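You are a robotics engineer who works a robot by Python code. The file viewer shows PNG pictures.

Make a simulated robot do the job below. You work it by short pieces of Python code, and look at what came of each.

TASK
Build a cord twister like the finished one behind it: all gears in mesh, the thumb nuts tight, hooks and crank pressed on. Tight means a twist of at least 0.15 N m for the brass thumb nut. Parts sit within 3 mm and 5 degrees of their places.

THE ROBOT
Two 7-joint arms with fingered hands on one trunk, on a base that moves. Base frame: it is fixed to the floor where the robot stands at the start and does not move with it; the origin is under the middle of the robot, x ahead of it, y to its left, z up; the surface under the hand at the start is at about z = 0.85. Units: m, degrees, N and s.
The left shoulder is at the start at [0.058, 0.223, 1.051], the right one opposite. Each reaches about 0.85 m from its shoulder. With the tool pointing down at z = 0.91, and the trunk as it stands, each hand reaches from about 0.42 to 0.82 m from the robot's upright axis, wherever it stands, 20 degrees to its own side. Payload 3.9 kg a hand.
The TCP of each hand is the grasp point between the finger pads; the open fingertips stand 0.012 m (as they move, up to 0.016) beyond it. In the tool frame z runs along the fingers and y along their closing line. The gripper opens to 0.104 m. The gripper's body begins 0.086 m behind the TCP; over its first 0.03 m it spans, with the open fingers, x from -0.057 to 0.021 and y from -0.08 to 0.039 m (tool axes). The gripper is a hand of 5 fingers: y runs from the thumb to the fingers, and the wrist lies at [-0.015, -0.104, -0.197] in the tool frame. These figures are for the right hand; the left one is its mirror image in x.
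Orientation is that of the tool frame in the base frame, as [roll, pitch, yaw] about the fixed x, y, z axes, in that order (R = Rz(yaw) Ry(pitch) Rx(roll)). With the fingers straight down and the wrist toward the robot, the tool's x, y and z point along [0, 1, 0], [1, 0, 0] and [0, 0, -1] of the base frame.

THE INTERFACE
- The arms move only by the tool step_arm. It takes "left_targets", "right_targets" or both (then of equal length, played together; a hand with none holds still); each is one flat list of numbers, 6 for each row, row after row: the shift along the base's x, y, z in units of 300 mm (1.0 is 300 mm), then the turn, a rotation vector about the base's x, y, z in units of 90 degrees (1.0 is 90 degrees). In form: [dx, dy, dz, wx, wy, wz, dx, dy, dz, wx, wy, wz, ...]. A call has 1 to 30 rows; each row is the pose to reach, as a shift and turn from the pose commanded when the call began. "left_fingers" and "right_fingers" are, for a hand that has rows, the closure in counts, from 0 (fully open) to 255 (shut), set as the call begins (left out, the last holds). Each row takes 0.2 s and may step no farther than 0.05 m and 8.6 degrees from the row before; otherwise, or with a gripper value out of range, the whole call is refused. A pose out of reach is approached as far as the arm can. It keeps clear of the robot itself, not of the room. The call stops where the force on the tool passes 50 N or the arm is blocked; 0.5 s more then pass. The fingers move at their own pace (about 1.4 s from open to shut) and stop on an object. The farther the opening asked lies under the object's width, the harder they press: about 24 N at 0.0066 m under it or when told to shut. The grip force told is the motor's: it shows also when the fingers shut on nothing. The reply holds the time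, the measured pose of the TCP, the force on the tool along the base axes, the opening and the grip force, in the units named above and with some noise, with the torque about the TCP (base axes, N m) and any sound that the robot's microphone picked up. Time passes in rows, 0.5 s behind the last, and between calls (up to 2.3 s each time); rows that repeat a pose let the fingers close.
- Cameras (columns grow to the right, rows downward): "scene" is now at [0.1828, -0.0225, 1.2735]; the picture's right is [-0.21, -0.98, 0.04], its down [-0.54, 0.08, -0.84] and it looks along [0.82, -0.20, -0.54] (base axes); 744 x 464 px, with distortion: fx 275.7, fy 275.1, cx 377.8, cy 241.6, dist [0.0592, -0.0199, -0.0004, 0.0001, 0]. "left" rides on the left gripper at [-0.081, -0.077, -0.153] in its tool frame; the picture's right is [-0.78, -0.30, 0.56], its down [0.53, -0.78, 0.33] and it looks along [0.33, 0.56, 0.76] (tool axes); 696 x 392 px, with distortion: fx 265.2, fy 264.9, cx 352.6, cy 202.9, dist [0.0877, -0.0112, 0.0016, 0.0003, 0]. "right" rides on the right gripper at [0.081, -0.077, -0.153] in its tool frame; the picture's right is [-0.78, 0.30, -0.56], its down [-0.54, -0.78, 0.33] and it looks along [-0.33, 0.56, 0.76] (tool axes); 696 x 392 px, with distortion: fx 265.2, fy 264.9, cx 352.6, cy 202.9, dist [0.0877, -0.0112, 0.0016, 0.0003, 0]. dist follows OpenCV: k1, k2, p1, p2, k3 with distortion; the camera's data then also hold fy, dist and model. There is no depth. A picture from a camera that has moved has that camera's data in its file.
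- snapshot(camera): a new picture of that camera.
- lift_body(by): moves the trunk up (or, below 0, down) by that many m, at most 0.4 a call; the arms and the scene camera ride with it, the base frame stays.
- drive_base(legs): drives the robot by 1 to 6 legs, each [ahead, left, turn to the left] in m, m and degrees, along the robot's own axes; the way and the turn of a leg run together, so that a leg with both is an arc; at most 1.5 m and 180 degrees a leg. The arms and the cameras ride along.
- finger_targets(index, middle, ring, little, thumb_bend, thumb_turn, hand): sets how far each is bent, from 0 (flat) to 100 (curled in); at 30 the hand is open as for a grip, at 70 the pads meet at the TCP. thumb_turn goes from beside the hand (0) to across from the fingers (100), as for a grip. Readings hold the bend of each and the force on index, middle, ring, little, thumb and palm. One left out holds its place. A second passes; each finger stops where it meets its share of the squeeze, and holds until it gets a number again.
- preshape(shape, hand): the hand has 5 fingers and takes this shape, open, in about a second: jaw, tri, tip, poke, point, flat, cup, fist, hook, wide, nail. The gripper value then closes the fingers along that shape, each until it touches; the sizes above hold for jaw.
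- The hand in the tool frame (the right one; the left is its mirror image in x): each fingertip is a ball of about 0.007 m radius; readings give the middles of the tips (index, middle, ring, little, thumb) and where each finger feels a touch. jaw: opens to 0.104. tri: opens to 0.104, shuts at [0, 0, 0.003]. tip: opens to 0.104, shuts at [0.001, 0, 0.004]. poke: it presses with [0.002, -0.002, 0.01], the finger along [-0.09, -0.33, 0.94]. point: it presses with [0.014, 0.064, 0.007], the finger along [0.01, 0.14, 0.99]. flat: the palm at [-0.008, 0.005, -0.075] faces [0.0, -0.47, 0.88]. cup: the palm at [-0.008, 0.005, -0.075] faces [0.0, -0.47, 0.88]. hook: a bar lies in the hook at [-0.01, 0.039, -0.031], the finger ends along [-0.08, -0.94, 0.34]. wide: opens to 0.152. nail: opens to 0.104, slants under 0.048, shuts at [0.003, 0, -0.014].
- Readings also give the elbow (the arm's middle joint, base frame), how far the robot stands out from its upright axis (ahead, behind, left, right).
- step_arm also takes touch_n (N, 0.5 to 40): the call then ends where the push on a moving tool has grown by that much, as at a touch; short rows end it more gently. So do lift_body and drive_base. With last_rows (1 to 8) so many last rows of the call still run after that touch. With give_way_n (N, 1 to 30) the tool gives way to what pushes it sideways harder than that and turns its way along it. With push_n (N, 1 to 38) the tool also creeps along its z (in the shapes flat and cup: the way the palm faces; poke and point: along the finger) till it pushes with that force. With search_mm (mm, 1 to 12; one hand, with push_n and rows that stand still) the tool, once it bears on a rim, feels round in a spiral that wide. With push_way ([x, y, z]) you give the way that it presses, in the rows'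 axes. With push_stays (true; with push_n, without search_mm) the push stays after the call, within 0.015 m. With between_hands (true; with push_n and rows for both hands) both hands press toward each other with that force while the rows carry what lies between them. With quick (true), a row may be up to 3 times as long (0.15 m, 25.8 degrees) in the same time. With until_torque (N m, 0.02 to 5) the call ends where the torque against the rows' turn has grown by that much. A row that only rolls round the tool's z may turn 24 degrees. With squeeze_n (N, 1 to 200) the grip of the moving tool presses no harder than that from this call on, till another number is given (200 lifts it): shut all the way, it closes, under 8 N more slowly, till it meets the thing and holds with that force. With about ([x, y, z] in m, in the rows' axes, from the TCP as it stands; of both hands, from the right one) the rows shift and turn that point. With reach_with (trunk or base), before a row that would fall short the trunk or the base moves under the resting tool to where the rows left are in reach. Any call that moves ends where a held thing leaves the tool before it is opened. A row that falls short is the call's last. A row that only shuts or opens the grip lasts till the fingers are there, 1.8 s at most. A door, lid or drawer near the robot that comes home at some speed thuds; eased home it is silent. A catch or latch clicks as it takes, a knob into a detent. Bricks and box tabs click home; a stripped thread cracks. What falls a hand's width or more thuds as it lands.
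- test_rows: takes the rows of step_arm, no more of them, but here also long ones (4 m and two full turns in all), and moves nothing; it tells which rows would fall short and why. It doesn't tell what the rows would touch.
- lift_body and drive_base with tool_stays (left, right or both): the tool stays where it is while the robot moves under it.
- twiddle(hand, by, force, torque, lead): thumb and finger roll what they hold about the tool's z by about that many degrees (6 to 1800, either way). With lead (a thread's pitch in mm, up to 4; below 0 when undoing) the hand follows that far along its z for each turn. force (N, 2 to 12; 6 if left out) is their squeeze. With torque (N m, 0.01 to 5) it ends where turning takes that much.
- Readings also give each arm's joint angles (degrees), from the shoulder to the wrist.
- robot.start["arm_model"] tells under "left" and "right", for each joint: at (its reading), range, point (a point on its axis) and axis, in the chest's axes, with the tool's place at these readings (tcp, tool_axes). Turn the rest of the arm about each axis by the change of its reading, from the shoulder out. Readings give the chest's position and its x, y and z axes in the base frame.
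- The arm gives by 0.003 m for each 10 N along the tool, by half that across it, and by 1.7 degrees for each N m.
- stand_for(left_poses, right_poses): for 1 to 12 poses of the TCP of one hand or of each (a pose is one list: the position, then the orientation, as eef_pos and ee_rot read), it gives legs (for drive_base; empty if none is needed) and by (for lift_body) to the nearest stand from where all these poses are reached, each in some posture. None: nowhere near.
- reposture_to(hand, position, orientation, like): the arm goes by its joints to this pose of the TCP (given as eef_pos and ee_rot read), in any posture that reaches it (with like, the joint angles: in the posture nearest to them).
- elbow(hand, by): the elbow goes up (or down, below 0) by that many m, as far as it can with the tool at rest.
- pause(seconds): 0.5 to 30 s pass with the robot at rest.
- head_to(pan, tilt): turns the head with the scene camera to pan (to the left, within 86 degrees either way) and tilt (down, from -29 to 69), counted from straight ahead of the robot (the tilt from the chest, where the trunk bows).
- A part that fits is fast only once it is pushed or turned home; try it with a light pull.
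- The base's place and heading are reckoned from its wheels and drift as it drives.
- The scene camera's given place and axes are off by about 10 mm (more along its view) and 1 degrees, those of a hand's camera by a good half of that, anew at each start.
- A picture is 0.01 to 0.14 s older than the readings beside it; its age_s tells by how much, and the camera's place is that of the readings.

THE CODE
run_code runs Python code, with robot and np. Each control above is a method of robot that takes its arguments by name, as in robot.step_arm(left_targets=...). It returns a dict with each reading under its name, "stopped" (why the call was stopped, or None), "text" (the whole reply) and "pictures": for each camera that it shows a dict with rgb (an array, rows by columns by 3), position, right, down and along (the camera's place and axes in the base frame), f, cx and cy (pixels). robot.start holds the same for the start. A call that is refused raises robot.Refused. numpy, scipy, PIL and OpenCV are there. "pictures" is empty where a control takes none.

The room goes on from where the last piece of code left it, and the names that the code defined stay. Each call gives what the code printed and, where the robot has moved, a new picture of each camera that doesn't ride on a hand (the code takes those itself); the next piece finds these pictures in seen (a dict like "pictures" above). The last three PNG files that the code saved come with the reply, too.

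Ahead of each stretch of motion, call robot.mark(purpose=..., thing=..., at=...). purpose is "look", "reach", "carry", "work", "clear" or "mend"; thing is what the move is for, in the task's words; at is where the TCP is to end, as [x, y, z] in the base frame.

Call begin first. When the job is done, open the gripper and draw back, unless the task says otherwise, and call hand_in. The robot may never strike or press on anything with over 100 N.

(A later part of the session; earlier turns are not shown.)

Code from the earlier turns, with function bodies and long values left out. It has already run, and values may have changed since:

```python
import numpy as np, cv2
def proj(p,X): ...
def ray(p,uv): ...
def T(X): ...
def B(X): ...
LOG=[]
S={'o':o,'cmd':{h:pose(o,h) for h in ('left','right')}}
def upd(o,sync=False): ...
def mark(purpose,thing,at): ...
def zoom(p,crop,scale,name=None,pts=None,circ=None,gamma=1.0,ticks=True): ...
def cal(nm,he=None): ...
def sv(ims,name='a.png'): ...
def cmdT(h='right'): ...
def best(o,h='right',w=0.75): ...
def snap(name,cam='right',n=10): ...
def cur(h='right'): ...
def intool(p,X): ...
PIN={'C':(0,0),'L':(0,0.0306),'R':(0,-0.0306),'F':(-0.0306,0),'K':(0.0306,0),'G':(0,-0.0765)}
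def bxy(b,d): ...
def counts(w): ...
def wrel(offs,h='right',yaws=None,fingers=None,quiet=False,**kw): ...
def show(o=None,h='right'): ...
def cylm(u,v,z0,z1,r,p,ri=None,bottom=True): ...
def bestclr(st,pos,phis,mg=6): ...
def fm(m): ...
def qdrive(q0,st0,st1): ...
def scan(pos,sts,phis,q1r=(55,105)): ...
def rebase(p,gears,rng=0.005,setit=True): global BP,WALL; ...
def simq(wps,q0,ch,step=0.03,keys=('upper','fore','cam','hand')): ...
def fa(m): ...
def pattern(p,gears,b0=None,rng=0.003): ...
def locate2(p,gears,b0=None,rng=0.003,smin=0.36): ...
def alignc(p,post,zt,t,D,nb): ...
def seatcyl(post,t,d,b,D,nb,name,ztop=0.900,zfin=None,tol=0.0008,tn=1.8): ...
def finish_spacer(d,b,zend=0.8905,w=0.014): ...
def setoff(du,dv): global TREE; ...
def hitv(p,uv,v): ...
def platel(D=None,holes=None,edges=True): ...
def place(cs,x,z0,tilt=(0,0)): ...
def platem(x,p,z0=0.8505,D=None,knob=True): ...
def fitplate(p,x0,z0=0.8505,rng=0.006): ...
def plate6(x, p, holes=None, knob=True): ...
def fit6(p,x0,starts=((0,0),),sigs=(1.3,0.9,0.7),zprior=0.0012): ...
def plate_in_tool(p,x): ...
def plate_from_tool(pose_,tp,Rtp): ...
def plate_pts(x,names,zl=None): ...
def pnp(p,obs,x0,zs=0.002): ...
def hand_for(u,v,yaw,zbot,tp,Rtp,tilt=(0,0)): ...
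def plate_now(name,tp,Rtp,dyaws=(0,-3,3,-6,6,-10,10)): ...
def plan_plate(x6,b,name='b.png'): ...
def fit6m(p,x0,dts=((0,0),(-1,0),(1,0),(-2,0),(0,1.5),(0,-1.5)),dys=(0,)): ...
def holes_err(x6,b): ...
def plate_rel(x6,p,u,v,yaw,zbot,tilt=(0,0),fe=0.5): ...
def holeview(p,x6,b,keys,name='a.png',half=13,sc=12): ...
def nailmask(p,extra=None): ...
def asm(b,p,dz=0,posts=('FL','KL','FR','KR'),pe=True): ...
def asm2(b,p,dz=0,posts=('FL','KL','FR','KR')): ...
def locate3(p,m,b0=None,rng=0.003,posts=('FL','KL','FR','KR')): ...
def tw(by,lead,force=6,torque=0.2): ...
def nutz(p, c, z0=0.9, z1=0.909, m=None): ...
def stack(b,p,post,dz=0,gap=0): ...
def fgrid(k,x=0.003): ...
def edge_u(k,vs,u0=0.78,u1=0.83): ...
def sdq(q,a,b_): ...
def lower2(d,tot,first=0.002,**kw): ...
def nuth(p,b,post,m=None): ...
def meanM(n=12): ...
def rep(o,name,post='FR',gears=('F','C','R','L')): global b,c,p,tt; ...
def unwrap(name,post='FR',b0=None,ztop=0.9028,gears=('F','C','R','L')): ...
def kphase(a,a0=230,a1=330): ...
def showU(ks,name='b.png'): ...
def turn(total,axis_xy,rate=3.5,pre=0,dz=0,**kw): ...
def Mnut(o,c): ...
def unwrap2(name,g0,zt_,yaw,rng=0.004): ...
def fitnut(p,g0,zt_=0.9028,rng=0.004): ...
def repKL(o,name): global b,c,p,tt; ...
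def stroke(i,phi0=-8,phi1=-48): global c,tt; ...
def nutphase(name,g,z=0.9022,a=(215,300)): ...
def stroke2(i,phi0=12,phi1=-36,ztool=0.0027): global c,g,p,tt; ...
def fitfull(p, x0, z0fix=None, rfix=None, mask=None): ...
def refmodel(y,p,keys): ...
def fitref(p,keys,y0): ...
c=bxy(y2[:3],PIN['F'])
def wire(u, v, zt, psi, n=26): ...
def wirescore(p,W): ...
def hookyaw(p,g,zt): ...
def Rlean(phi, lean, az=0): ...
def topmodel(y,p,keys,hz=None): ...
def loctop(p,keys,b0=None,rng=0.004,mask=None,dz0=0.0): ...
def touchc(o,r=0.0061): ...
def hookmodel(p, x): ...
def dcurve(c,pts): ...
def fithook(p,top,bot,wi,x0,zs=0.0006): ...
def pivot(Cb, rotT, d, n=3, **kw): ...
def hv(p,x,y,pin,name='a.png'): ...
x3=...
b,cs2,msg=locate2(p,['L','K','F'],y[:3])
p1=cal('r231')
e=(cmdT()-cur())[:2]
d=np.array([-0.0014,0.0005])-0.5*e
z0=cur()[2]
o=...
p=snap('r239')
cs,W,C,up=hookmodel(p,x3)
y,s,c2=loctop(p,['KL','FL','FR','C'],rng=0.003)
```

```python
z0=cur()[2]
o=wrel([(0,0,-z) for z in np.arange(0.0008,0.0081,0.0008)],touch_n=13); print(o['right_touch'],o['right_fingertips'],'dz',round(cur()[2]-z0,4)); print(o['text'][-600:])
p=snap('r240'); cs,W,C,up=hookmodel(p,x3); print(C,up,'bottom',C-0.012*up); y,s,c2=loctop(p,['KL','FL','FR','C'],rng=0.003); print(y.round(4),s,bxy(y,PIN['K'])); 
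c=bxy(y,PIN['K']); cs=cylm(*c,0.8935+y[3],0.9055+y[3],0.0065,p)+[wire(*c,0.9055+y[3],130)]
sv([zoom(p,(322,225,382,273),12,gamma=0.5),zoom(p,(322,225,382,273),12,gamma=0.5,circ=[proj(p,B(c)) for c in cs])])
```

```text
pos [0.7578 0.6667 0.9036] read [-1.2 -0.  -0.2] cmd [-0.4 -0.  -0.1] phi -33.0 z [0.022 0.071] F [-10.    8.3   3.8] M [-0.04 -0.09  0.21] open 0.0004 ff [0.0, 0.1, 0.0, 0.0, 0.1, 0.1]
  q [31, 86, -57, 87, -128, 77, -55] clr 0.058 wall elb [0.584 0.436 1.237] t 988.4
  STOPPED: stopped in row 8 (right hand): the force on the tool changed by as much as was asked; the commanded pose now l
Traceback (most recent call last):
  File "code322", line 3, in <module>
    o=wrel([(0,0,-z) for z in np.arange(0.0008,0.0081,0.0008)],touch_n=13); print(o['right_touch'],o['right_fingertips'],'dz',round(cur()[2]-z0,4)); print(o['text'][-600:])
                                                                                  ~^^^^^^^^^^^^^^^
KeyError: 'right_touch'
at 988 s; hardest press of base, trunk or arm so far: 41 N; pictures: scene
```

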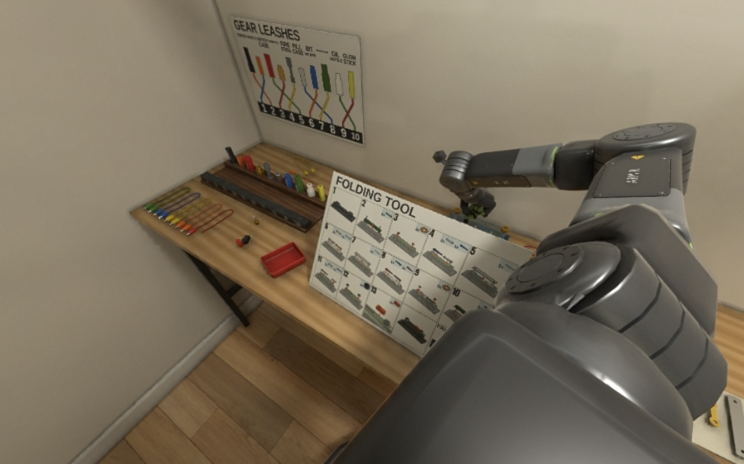

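```python
print(o['text']); 
p=snap('r240'); y,s,c2=loctop(p,['KL','FL','FR','C'],rng=0.004); print(y.round(4),s,bxy(y,PIN['K'])); 
c=bxy(y,PIN['K']); cs=cylm(*c,0.8935+y[3],0.9055+y[3],0.0065,p)+[wire(*c,0.9055+y[3],130)]
sv([zoom(p,(318,210,398,285),9,gamma=0.5),zoom(p,(318,210,398,285),9,gamma=0.5,circ=[proj(p,B(c)) for c in cs])])
zoom(p,(230,170,470,380),5,'b.png',gamma=0.6,circ=[proj(p,B(c)) for c in c2])
```

```text
t: 988.4
left_eef_pos: [0.5877, 0.8378, 1.2926]
left_ee_rot: [179.9, 0.2, 128.1]
left_wrist_force: [-0.4, -0.1, 0.6]
left_moment: [0.03, 0.02, -0.01]
left_opening: 0.1036
left_grasp_force: 0.1
left_shape: jaw
left_bend: [30.0, 30.0, 30.0, 30.0, 30.0, 97.0]
left_finger forces: [0.0, 0.1, 0.0, 0.1, 0.0, 0.0]
left_fingertips: [[-0.0056, 0.058, 0.0031], [0.0104, 0.0588, 0.004], [0.0278, 0.0594, -0.0005], [0.043, 0.0565, -0.0189], [-0.0007, -0.0588, 0.002]]
left_joint angles: [87.3, 40.4, -41.3, 104.2, 64.0, -114.3, 45.2]
left_elbow: [0.3051, 0.8698, 1.2681]
right_eef_pos: [1.0079, 0.0314, 0.9034]
right_ee_rot: [-178.9, -4.0, 17.3]
right_wrist_force: [-2.4, 12.8, 3.8]
right_moment: [-0.09, -0.04, 0.21]
right_opening: 0.0004
right_grasp_force: 19.2
right_shape: tri
right_bend: [72.0, 74.0, 100.0, 100.0, 76.0, 100.0]
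right_finger forces: [0.0, 0.1, 0.0, 0.0, 0.1, 0.1]
right_fingertips: [[0.009, 0.0003, 0.0008], [-0.012, -0.0039, -0.0025], [-0.0256, -0.0041, -0.0666], [-0.0377, -0.0062, -0.0706], [-0.0007, 0.0031, 0.0002]]
right_joint angles: [30.9, 85.5, -57.4, 86.8, -128.2, 77.4, -54.9]
right_elbow: [0.7279, -0.0365, 1.237]
right joints allow a turn about the tool's z of: [90.0, -150.0]
trunk travel left (down, up): [-0.382, 0.009]
robot x, y, heading: [0.352, 0.3714, 38.4]
stands out: [0.547, 0.308, 0.506, 0.71]
chest position: [0.3351, 0.3523, 1.2681]
chest axes: [[0.7863, 0.6178, -0.0016], [-0.6178, 0.7863, 0.0001], [0.0013, 0.0009, 1.0]]
head pan, tilt: [-45.0, 48.0]
hardest press of base, trunk or arm so far: 41 N
stops so far: 1
stopped in row 8 (right hand): the force on the tool changed by as much as was asked; the commanded pose now lies on the row's line, as far along as the tool got
[ 0.7337  0.6611 -1.0409  0.0006] 0.35344215016470903 [0.76406167 0.66053735]
at 988 s; hardest press of base, trunk or arm so far: 41 N; pictures: a.png, b.png
```

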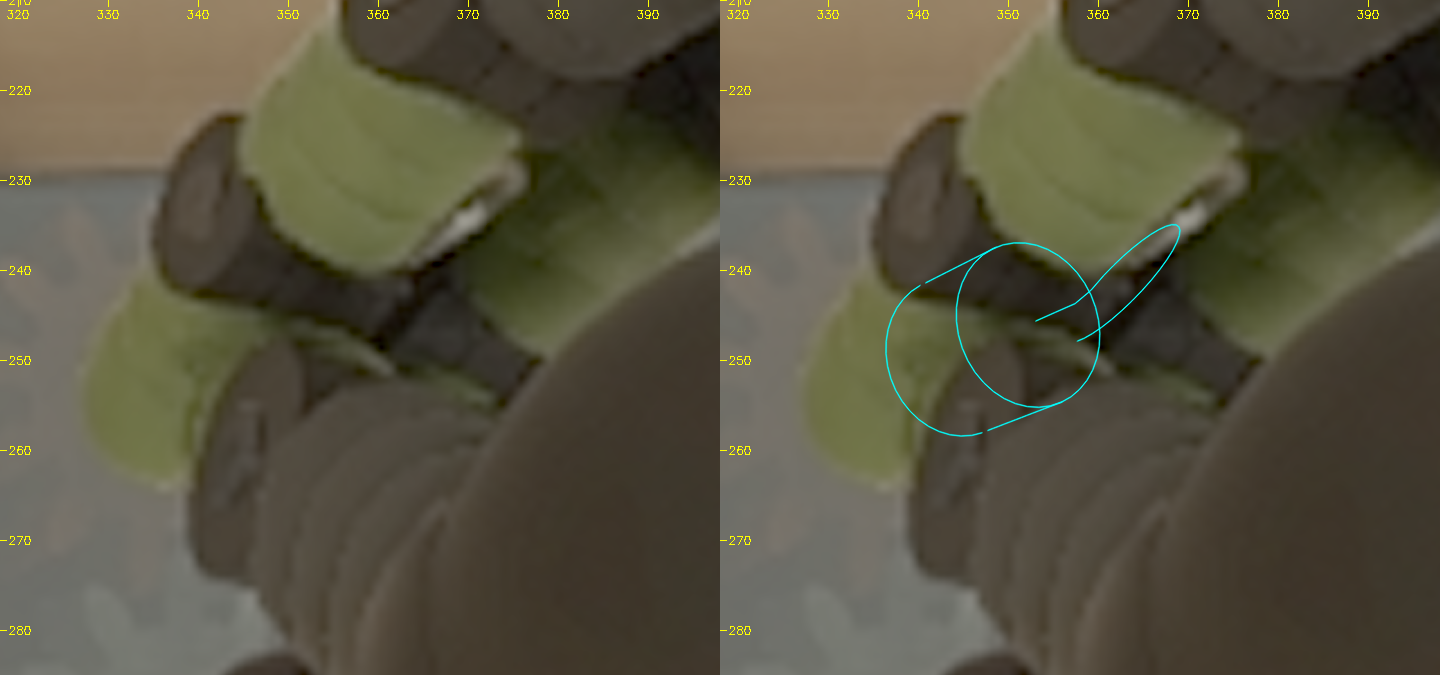

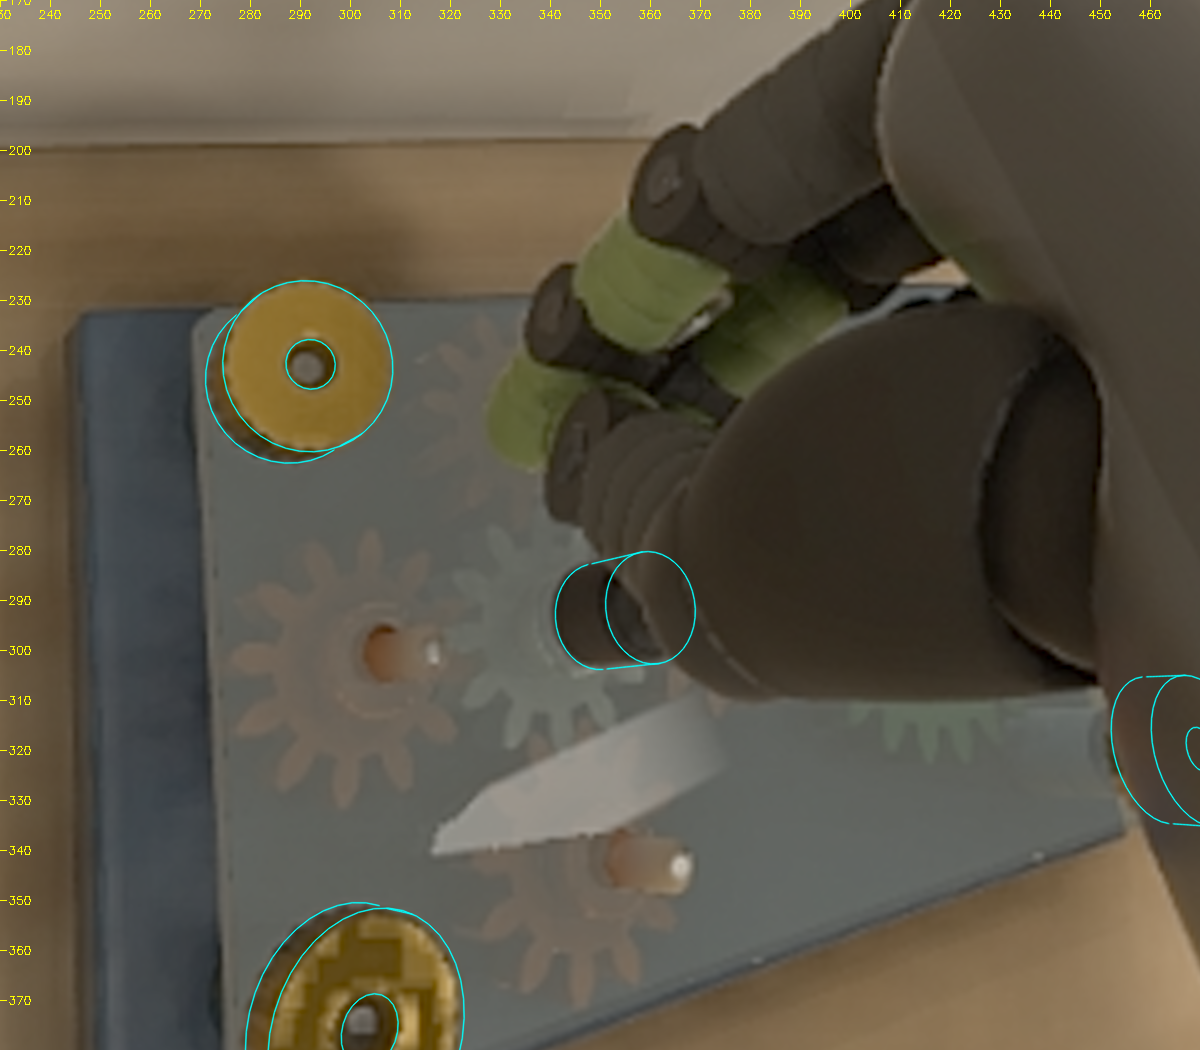

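```python
sc=snap('sc_b','scene',n=30); c=bxy(y,PIN['K']); uv=proj(sc,B((*c,0.9)))[0]; print(uv,T(sc['position']))
zoom(sc,(int(uv[0])-45,int(uv[1])-45,int(uv[0])+45,int(uv[1])+35),11,'a.png',gamma=0.6,pts=[uv])
p=snap('r240',n=30); zoom(p,(320,205,400,275),16,'b.png',gamma=0.45)
print(intool(p,(*c,0.9025+y[3])))
P,R=p['pose']
for uv in [(375.5,229.5),(371,234),(364,239.5)]:
    d=R.T@ray(p,[uv])[0]; c0=R.T@(p['position']-P); print(uv,[np.round((c0+d*(z-c0[2])/d[2])*1e3,1).tolist() for z in (-0.012,-0.018,-0.024,-0.03)])
```

```text
[465.5097027  217.29323471] [0.11141433 0.55199332 1.4665    ]
[-0.00175839  0.00865071  0.0002131 ]
(375.5, 229.5) [[-10.4, 25.0, -12.0], [-6.6, 21.0, -18.0], [-2.9, 16.9, -24.0], [0.8, 12.9, -30.0]]
(371, 234) [[-7.8, 19.7, -12.0], [-4.2, 15.8, -18.0], [-0.6, 12.0, -24.0], [3.0, 8.2, -30.0]]
(364, 239.5) [[-3.7, 12.7, -12.0], [-0.3, 9.2, -18.0], [3.2, 5.7, -24.0], [6.6, 2.1, -30.0]]
at 988 s; hardest press of base, trunk or arm so far: 41 N; pictures: a.png, b.png
```

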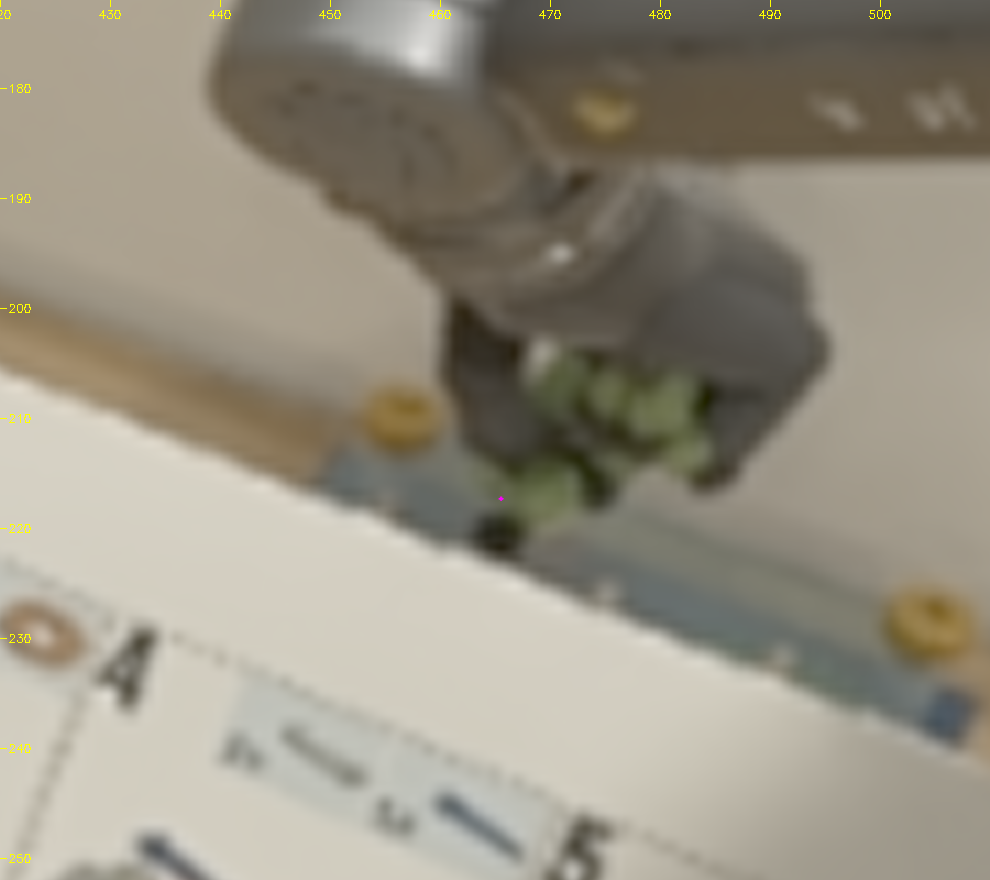

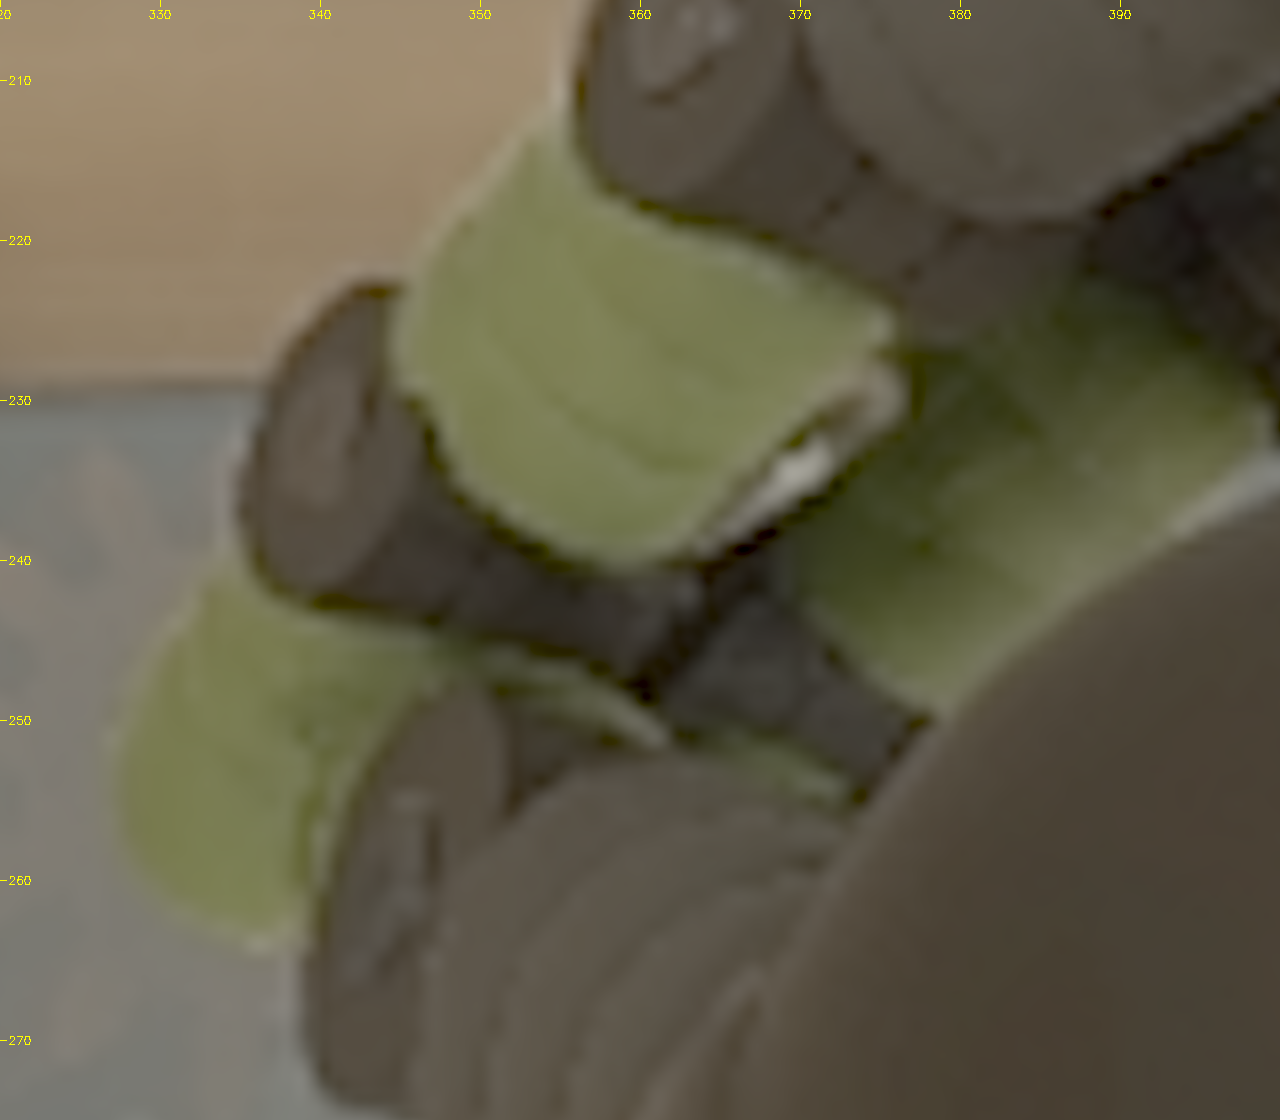

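```python
mark('mend','hook',(0.762,0.660,0.906))
o=wrel([(0,0,0.0008),(0.0005,-0.0005,0.0018),(0.0015,-0.002,0.0025),(0.003,-0.004,0.0025)],fingers=counts(0.018),squeeze_n=6); print(o.get('right_touch'),o['right_fingertips'])
p=snap('r241'); y,s,c2=loctop(p,['KL','FL','FR','C'],rng=0.004); print(y.round(4),s,bxy(y,PIN['K'])); 
c=bxy(y,PIN['K']); cs=cylm(*c,0.8935+y[3],0.9055+y[3],0.0065,p)+[wire(*c,0.9055+y[3],130)]; print(intool(p,(*c,0.9025+y[3])))
sv([zoom(p,(318,215,388,280),10,gamma=0.5),zoom(p,(318,215,388,280),10,gamma=0.5,circ=[proj(p,B(c)) for c in cs])])
zoom(p,(230,170,470,380),5,'b.png',gamma=0.6,circ=[proj(p,B(c)) for c in c2])
```

```text
pos [0.7592 0.6625 0.9056] read [0.3 0.7 0.5] cmd [1.1 0.2 0.4] phi -33.0 z [0.017 0.069] F [-5.4  8.3  5. ] M [-0.03  0.08 -0.01] open 0.0104 ff [0.0, 42.6, 0.0, 0.0, 0.0, 0.1]
  q [31, 86, -57, 87, -127, 77, -56] clr 0.055 wall elb [0.582 0.434 1.24 ] t 995.1
[None, [-0.0053, 0.0053, -0.0009], None, None, None] [[0.0077, -0.0007, -0.0022], [-0.0097, -0.0008, -0.0039], [-0.0246, -0.0077, -0.0554], [-0.0362, -0.0084, -0.0613], [0.0028, 0.0143, -0.0088]]
[ 0.734   0.6577 -1.7284 -0.0022] 0.4193978470669672 [0.76439691 0.65682174]
[-0.002302    0.00756312  0.00496276]
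at 996 s; hardest press of base, trunk or arm so far: 41 N; pictures: scene, a.png, b.png
```

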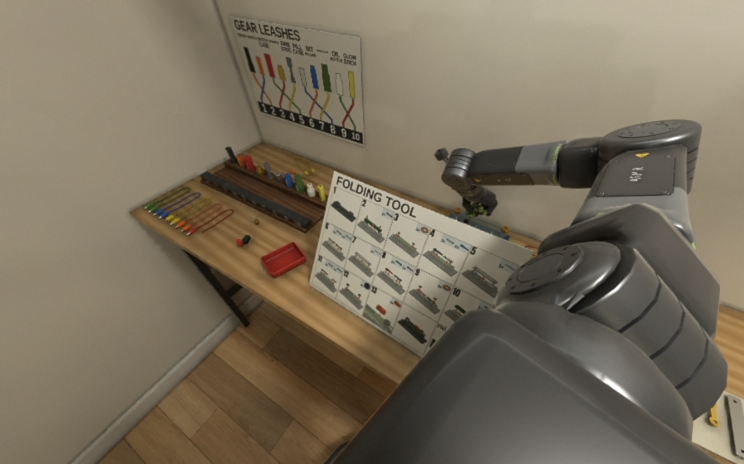

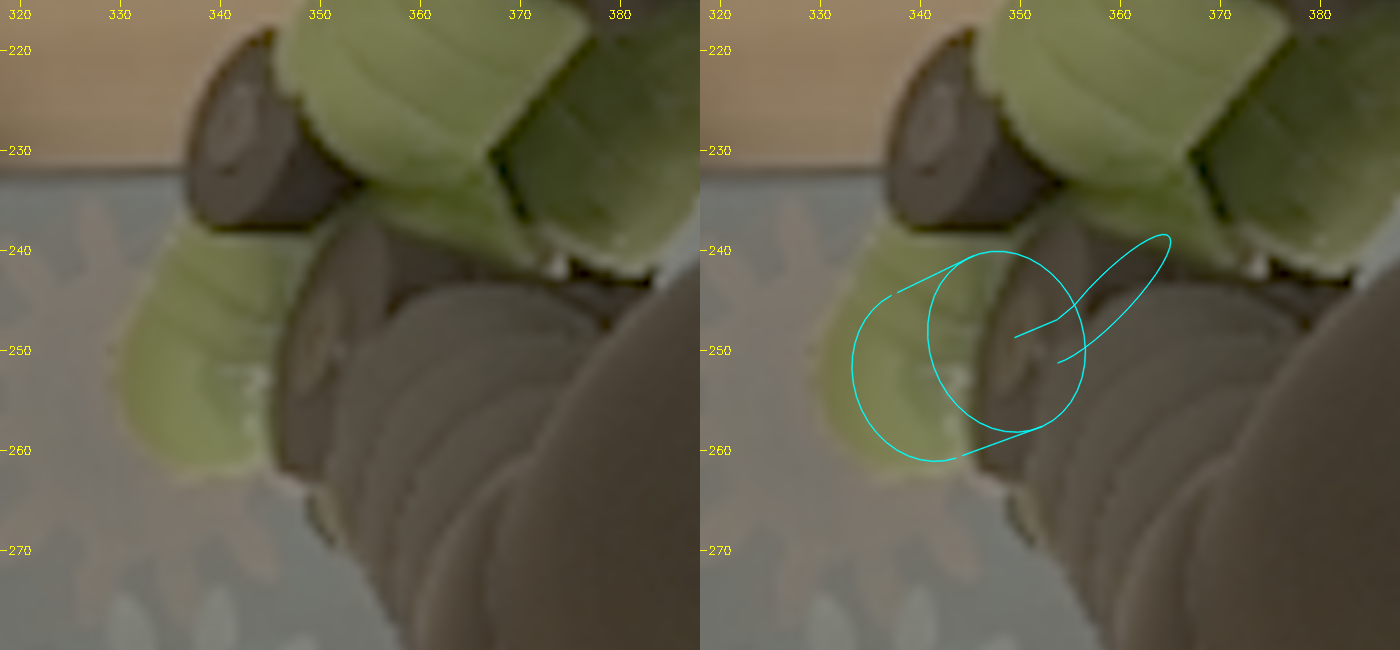

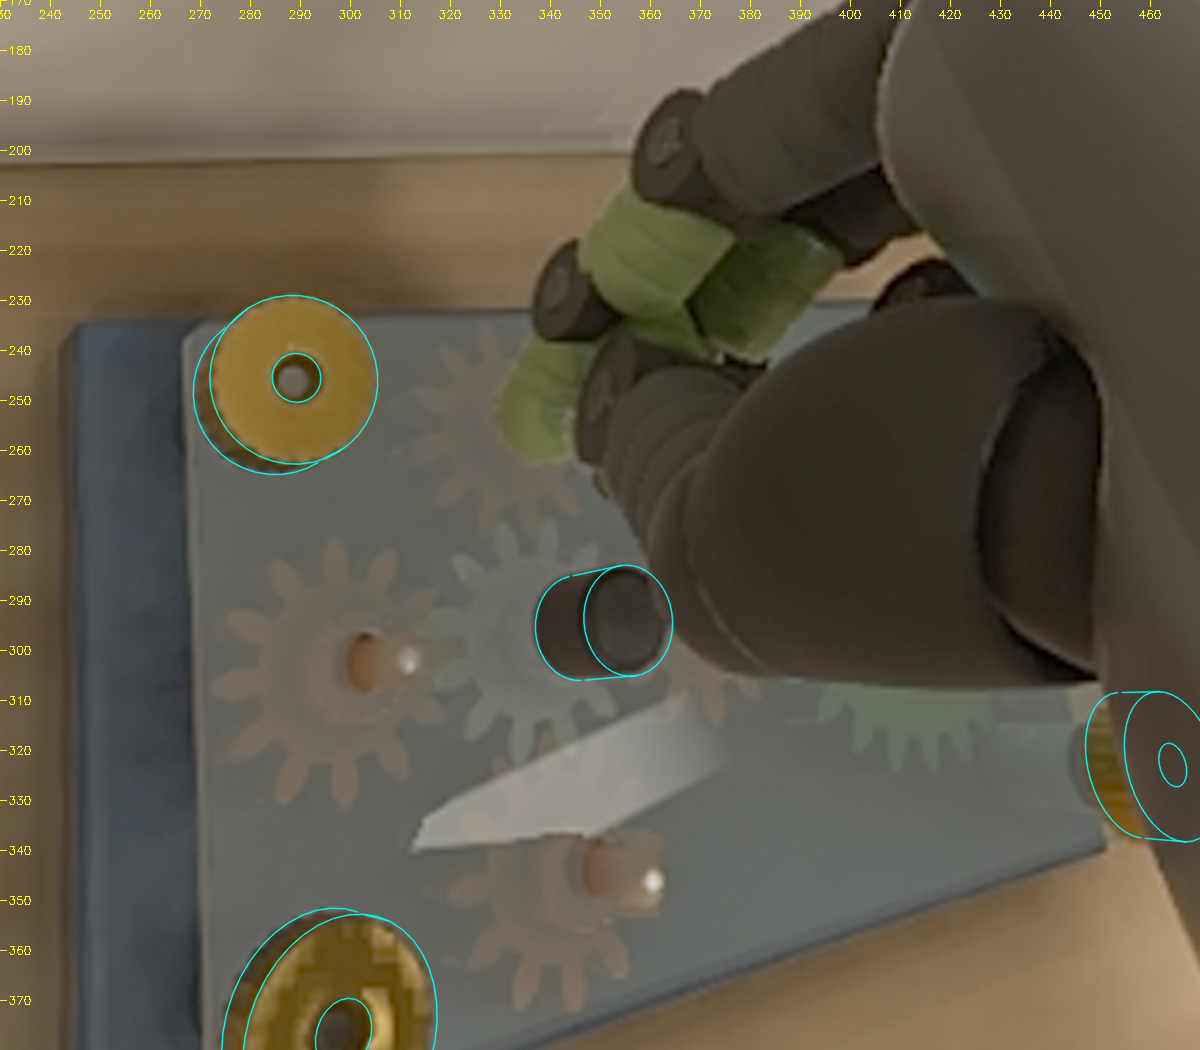

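```python
print(o['text'][o['text'].index('right_eef_pos'):])
for l in LOG[-12:]: print(l['t'],l['right_bend'],l['right_opening'],l['right_grasp_force'],l['right_fingertips'][0],l['right_fingertips'][1],l['right_fingertips'][4])
import collections
seenb={}
for l in LOG:
    if l.get('right_shape')=='tri' and sum(l['right_finger forces'])<1: seenb[round(l['right_opening'],3)]=(l['right_bend'],l['right_fingertips'][0],l['right_fingertips'][1],l['right_fingertips'][4])
for k in sorted(seenb): print(k,seenb[k])
```

```text
right_eef_pos: [1.008, 0.0269, 0.9061]
right_ee_rot: [-178.7, -3.7, 17.3]
right_wrist_force: [1.1, 9.8, 5.0]
right_moment: [0.03, 0.08, -0.01]
right_opening: 0.0104
right_grasp_force: 0.2
right_shape: tri
right_bend: [74.0, 74.0, 95.0, 96.0, 80.0, 100.0]
right_finger forces: [0.0, 42.6, 0.0, 0.0, 0.0, 0.1]
right_fingertips: [[0.0077, -0.0007, -0.0022], [-0.0097, -0.0008, -0.0039], [-0.0246, -0.0077, -0.0554], [-0.0362, -0.0084, -0.0613], [0.0028, 0.0143, -0.0088]]
right_touch: [-, [-0.0053, 0.0053, -0.0009], -, -, -]
right_joint angles: [30.7, 86.3, -57.3, 86.7, -127.3, 76.9, -55.6]
right_elbow: [0.7242, -0.0415, 1.2407]
right joints allow a turn about the tool's z of: [90.0, -150.0]
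trunk travel left (down, up): [-0.382, 0.009]
robot x, y, heading: [0.352, 0.3714, 38.3]
stands out: [0.548, 0.308, 0.506, 0.717]
chest position: [0.3335, 0.3535, 1.2666]
chest axes: [[0.7864, 0.6177, -0.0021], [-0.6177, 0.7864, -0.0005], [0.0014, 0.0017, 1.0]]
head pan, tilt: [-45.0, 48.0]
hardest press of base, trunk or arm so far: 41 N
stops so far: 1
970.0 [61.0, 61.0, 95.0, 96.0, 62.0, 100.0] 0.0217 0.1 [0.009, 0.0173, 0.0044] [-0.0092, 0.0186, 0.004] [-0.0003, -0.0192, 0.0022]
972.2 [61.0, 61.0, 95.0, 96.0, 62.0, 100.0] 0.0217 0.0 [0.009, 0.0173, 0.0044] [-0.0092, 0.0186, 0.004] [-0.0003, -0.0192, 0.0022]
973.7 [68.0, 69.0, 99.0, 100.0, 68.0, 100.0] 0.0035 6.1 [0.0091, 0.0077, 0.0034] [-0.0086, 0.0078, 0.0042] [0.0014, -0.0105, 0.003]
976.4 [70.0, 69.0, 100.0, 100.0, 68.0, 100.0] 0.0037 6.1 [0.0079, 0.0072, 0.0044] [-0.0088, 0.0082, 0.0047] [-0.0004, -0.0106, 0.0036]
977.4 [70.0, 69.0, 100.0, 100.0, 68.0, 100.0] 0.0037 6.1 [0.0079, 0.0072, 0.0044] [-0.0088, 0.0082, 0.0047] [-0.0004, -0.0106, 0.0036]
979.1 [70.0, 69.0, 100.0, 100.0, 68.0, 100.0] 0.0028 6.1 [0.0085, 0.0078, 0.0028] [-0.0091, 0.0083, 0.0045] [-0.0001, -0.0091, 0.0032]
981.6 [70.0, 70.0, 100.0, 100.0, 68.0, 100.0] 0.0045 10.2 [0.0095, 0.0086, 0.0033] [-0.0079, 0.007, 0.0035] [0.0005, -0.009, 0.0028]
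983.1 [70.0, 70.0, 100.0, 100.0, 68.0, 100.0] 0.0044 10.0 [0.0095, 0.0086, 0.0033] [-0.0084, 0.0081, 0.0035] [0.0005, -0.009, 0.0028]
984.3 [70.0, 70.0, 100.0, 100.0, 68.0, 100.0] 0.0044 10.4 [0.0095, 0.0086, 0.0033] [-0.0084, 0.0081, 0.0035] [0.0005, -0.009, 0.0028]
986.3 [68.0, 71.0, 100.0, 100.0, 68.0, 100.0] 0.003 18.9 [0.0086, 0.0089, 0.0044] [-0.01, 0.0041, 0.0032] [-0.0004, -0.0074, 0.0018]
988.4 [72.0, 74.0, 100.0, 100.0, 76.0, 100.0] 0.0004 19.2 [0.009, 0.0003, 0.0008] [-0.012, -0.0039, -0.0025] [-0.0007, 0.0031, 0.0002]
995.1 [74.0, 74.0, 95.0, 96.0, 80.0, 100.0] 0.0104 0.2 [0.0077, -0.0007, -0.0022] [-0.0097, -0.0008, -0.0039] [0.0028, 0.0143, -0.0088]
0.0 ([72.0, 74.0, 100.0, 100.0, 76.0, 100.0], [0.009, 0.0003, 0.0008], [-0.012, -0.0039, -0.0025], [-0.0007, 0.0031, 0.0002])
0.009 ([66.0, 67.0, 100.0, 100.0, 65.0, 100.0], [0.0099, 0.0104, 0.004], [-0.0081, 0.0117, 0.0042], [0.0, -0.0139, 0.0029])
0.011 ([64.0, 65.0, 95.0, 96.0, 66.0, 100.0], [0.0091, 0.0142, 0.0037], [-0.0081, 0.0131, 0.0051], [-0.0007, -0.0147, 0.0027])
0.012 ([66.0, 65.0, 100.0, 100.0, 65.0, 100.0], [0.0099, 0.0121, 0.0041], [-0.0082, 0.0127, 0.0041], [-0.0001, -0.0145, 0.0028])
0.013 ([65.0, 64.0, 95.0, 96.0, 65.0, 100.0], [0.0083, 0.013, 0.0043], [-0.0082, 0.0138, 0.0037], [0.0, -0.015, 0.0027])
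0.014 ([65.0, 64.0, 95.0, 96.0, 64.0, 100.0], [0.009, 0.0139, 0.0041], [-0.0079, 0.0149, 0.0034], [0.0007, -0.0144, 0.0025])
0.015 ([64.0, 64.0, 95.0, 96.0, 64.0, 100.0], [0.0095, 0.0142, 0.0035], [-0.009, 0.0153, 0.005], [0.0002, -0.0153, 0.0033])
0.016 ([64.0, 64.0, 97.0, 99.0, 64.0, 100.0], [0.0101, 0.0149, 0.0034], [-0.0086, 0.0144, 0.0041], [0.0008, -0.0161, 0.0028])
0.017 ([64.0, 64.0, 95.0, 96.0, 63.0, 100.0], [0.0101, 0.0149, 0.0034], [-0.0088, 0.0149, 0.0049], [0.0008, -0.0161, 0.0028])
0.02 ([61.0, 62.0, 95.0, 96.0, 62.0, 100.0], [0.0086, 0.018, 0.0037], [-0.0093, 0.018, 0.0042], [0.0001, -0.0193, 0.0037])
0.021 ([63.0, 63.0, 97.0, 98.0, 62.0, 100.0], [0.0088, 0.0167, 0.0036], [-0.0079, 0.017, 0.003], [0.0007, -0.0177, 0.0032])
0.022 ([61.0, 61.0, 95.0, 96.0, 62.0, 100.0], [0.009, 0.0173, 0.0044], [-0.0092, 0.0186, 0.004], [-0.0003, -0.0192, 0.0022])
0.024 ([60.0, 60.0, 95.0, 96.0, 61.0, 100.0], [0.0098, 0.02, 0.0035], [-0.0089, 0.0201, 0.0048], [0.0, -0.0209, 0.0027])
0.025 ([59.0, 60.0, 95.0, 96.0, 61.0, 100.0], [0.0076, 0.0209, 0.0034], [-0.0091, 0.0199, 0.0045], [0.0012, -0.0217, 0.003])
0.026 ([60.0, 60.0, 95.0, 96.0, 60.0, 100.0], [0.0098, 0.0198, 0.0045], [-0.0087, 0.0195, 0.003], [0.0005, -0.0203, 0.003])
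0.027 ([60.0, 60.0, 95.0, 96.0, 59.0, 100.0], [0.0093, 0.0197, 0.0046], [-0.0075, 0.0189, 0.0036], [-0.0003, -0.0206, 0.0026])
0.028 ([59.0, 59.0, 95.0, 96.0, 59.0, 100.0], [0.0094, 0.0203, 0.0045], [-0.0081, 0.021, 0.0031], [0.0006, -0.0227, 0.0027])
0.03 ([59.0, 58.0, 95.0, 96.0, 58.0, 100.0], [0.0088, 0.0222, 0.0038], [-0.009, 0.022, 0.0038], [0.0009, -0.0231, 0.0028])
0.031 ([59.0, 59.0, 95.0, 96.0, 58.0, 100.0], [0.0083, 0.0214, 0.0039], [-0.0087, 0.0222, 0.0027], [-0.0005, -0.0228, 0.003])
0.032 ([59.0, 59.0, 95.0, 96.0, 58.0, 100.0], [0.0084, 0.0215, 0.0047], [-0.0094, 0.0218, 0.004], [0.0008, -0.0236, 0.003])
0.094 ([32.0, 34.0, 95.0, 96.0, 35.0, 98.0], [0.0084, 0.0547, 0.0047], [-0.0094, 0.0546, 0.004], [-0.0012, -0.0584, 0.0022])
0.095 ([32.0, 34.0, 95.0, 96.0, 34.0, 98.0], [0.0087, 0.0554, 0.0037], [-0.009, 0.0525, 0.0044], [-0.0002, -0.0594, 0.0019])
0.096 ([32.0, 33.0, 95.0, 96.0, 34.0, 98.0], [0.0081, 0.055, 0.0043], [-0.0095, 0.0549, 0.0031], [0.0, -0.0589, 0.0019])
0.097 ([33.0, 30.0, 95.0, 96.0, 35.0, 98.0], [0.008, 0.0529, 0.0036], [-0.0094, 0.0592, 0.0041], [0.0001, -0.0584, 0.0011])
at 996 s; hardest press of base, trunk or arm so far: 41 N; pictures: none, as the robot has not moved
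```

```python
def fst(o): print('bend',o['right_bend'],'ff',o['right_finger forces'],'touch',o.get('right_touch'),'\n tips',[o['right_fingertips'][i] for i in (0,1,4)],o['right_shape'])
def look(nm,pin='K',keys=('KL','FL','FR','C'),psi=130,b0=None):
    p=snap(nm); y,s,c2=loctop(p,list(keys),b0,rng=0.004); c=bxy(y,PIN[pin]); print(y.round(4),round(s,2),c.round(4),'in tool',intool(p,(*c,0.9025+y[3])).round(4))
    cs=cylm(*c,0.8935+y[3],0.9055+y[3],0.0065,p)+[wire(*c,0.9055+y[3],psi)]; uv=proj(p,B((*c,0.908)))[0]; x0,y0=int(uv[0])-33,int(uv[1])-35
    sv([zoom(p,(x0,y0,x0+70,y0+65),10,gamma=0.5),zoom(p,(x0,y0,x0+70,y0+65),10,gamma=0.5,circ=[proj(p,B(c)) for c in cs])])
    zoom(p,(230,170,470,380),5,'b.png',gamma=0.6,circ=[proj(p,B(c)) for c in c2]); return p,y
o=upd(robot.finger_targets(index=75,middle=75,thumb_bend=60,hand='right')); show(o); fst(o)
p,y=look('r242')
```

```text
pos [0.7641 0.6605 0.9061] read [-0.5  1.2 -0. ] cmd [-3.8  2.2 -0.1] phi -33.1 z [0.023 0.068] F [0.4 8.4 3.1] M [-0.04  0.    0.02] open 0.0017 ff [14.1, 14.7, 0.0, 0.1, 0.0, 0.1]
  q [31, 86, -57, 86, -128, 77, -56] clr 0.051 wall elb [0.585 0.432 1.241] t 998.7
bend [75.0, 75.0, 95.0, 96.0, 77.0, 100.0] ff [14.1, 14.7, 0.0, 0.1, 0.0, 0.1] touch [[0.0041, 0.0034, -0.0051], [-0.0063, 0.0007, 0.0002], None, None, None] 
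 tips [[0.0062, -0.0037, -0.0041], [-0.01, -0.0041, -0.0063], [0.002, 0.0117, -0.0082]] fingers
[ 0.7352  0.6571 -1.7078 -0.0019] 0.4 [0.7656 0.6562] in tool [-0.0032  0.0037  0.0052]
at 999 s; hardest press of base, trunk or arm so far: 41 N; pictures: scene, a.png, b.png
```

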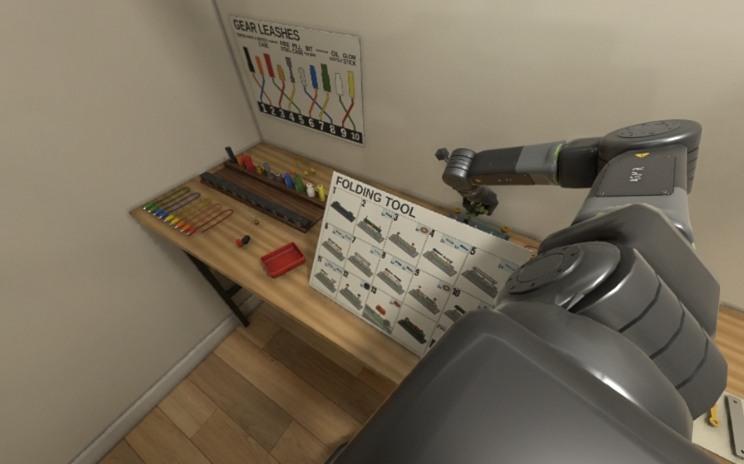

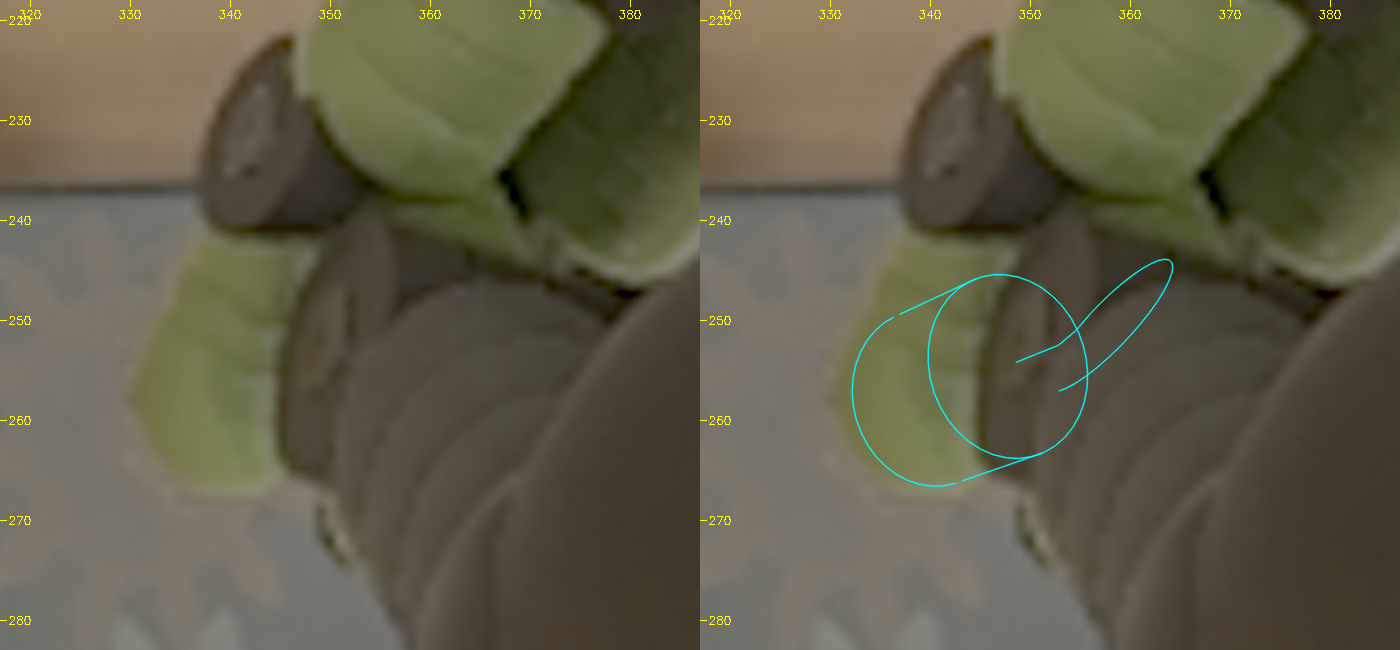

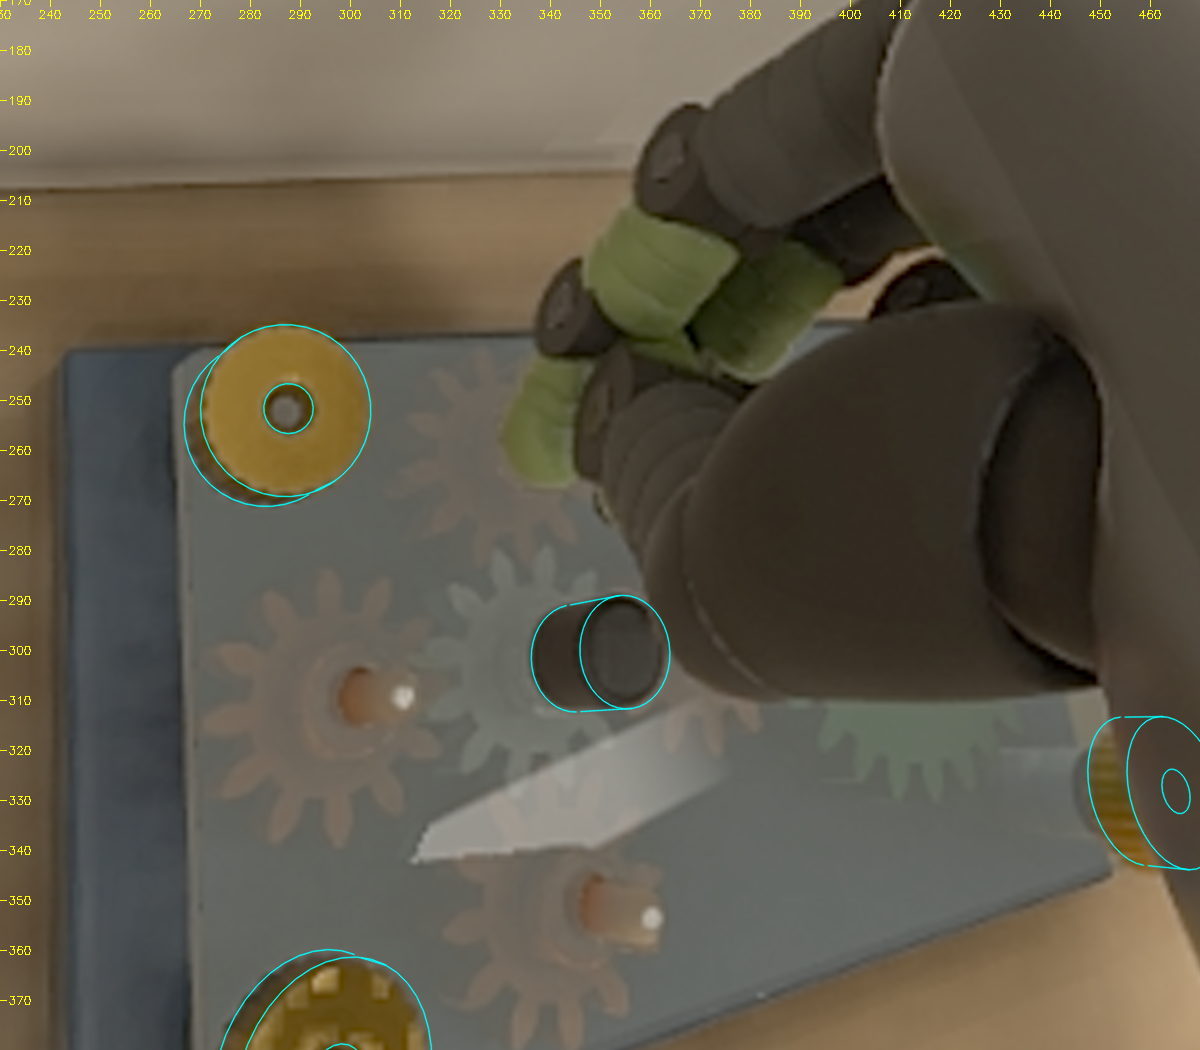

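```python
S['cmd']['right']=best(S['o'],'right',0.5)
o=wrel([(-0.0003,0.002,0.0002),(-0.0006,0.004,0.0004),(-0.0008,0.0055,0.0005)]); fst(o); S['cmd']['right']=best(S['o'],'right',0.5)
p,y=look('r243')
```

```text
pos [0.7644 0.6611 0.9059] read [-0.1  1.9 -0.4] cmd [-1.2  5.3  0.7] phi -33.4 z [0.023 0.063] F [0.4 1.  2.2] M [-0.02 -0.03  0.01] open 0.0015 ff [0.1, 16.8, 0.0, 0.0, 0.0, 0.0]
  q [31, 86, -57, 86, -128, 78, -56] clr 0.051 wall elb [0.584 0.433 1.238] t 999.8
bend [75.0, 76.0, 95.0, 96.0, 77.0, 100.0] ff [0.1, 16.8, 0.0, 0.0, 0.0, 0.0] touch [None, [-0.006, 0.001, -0.0011], None, None, None] 
 tips [[0.0062, -0.0037, -0.0041], [-0.0093, -0.0047, -0.0062], [0.0014, 0.0112, -0.0082]] fingers
[ 0.7347  0.6577 -1.7962 -0.0013] 0.4 [0.765  0.6567] in tool [-0.0036  0.003   0.0045]
at 1000 s; hardest press of base, trunk or arm so far: 41 N; pictures: scene, a.png, b.png
```

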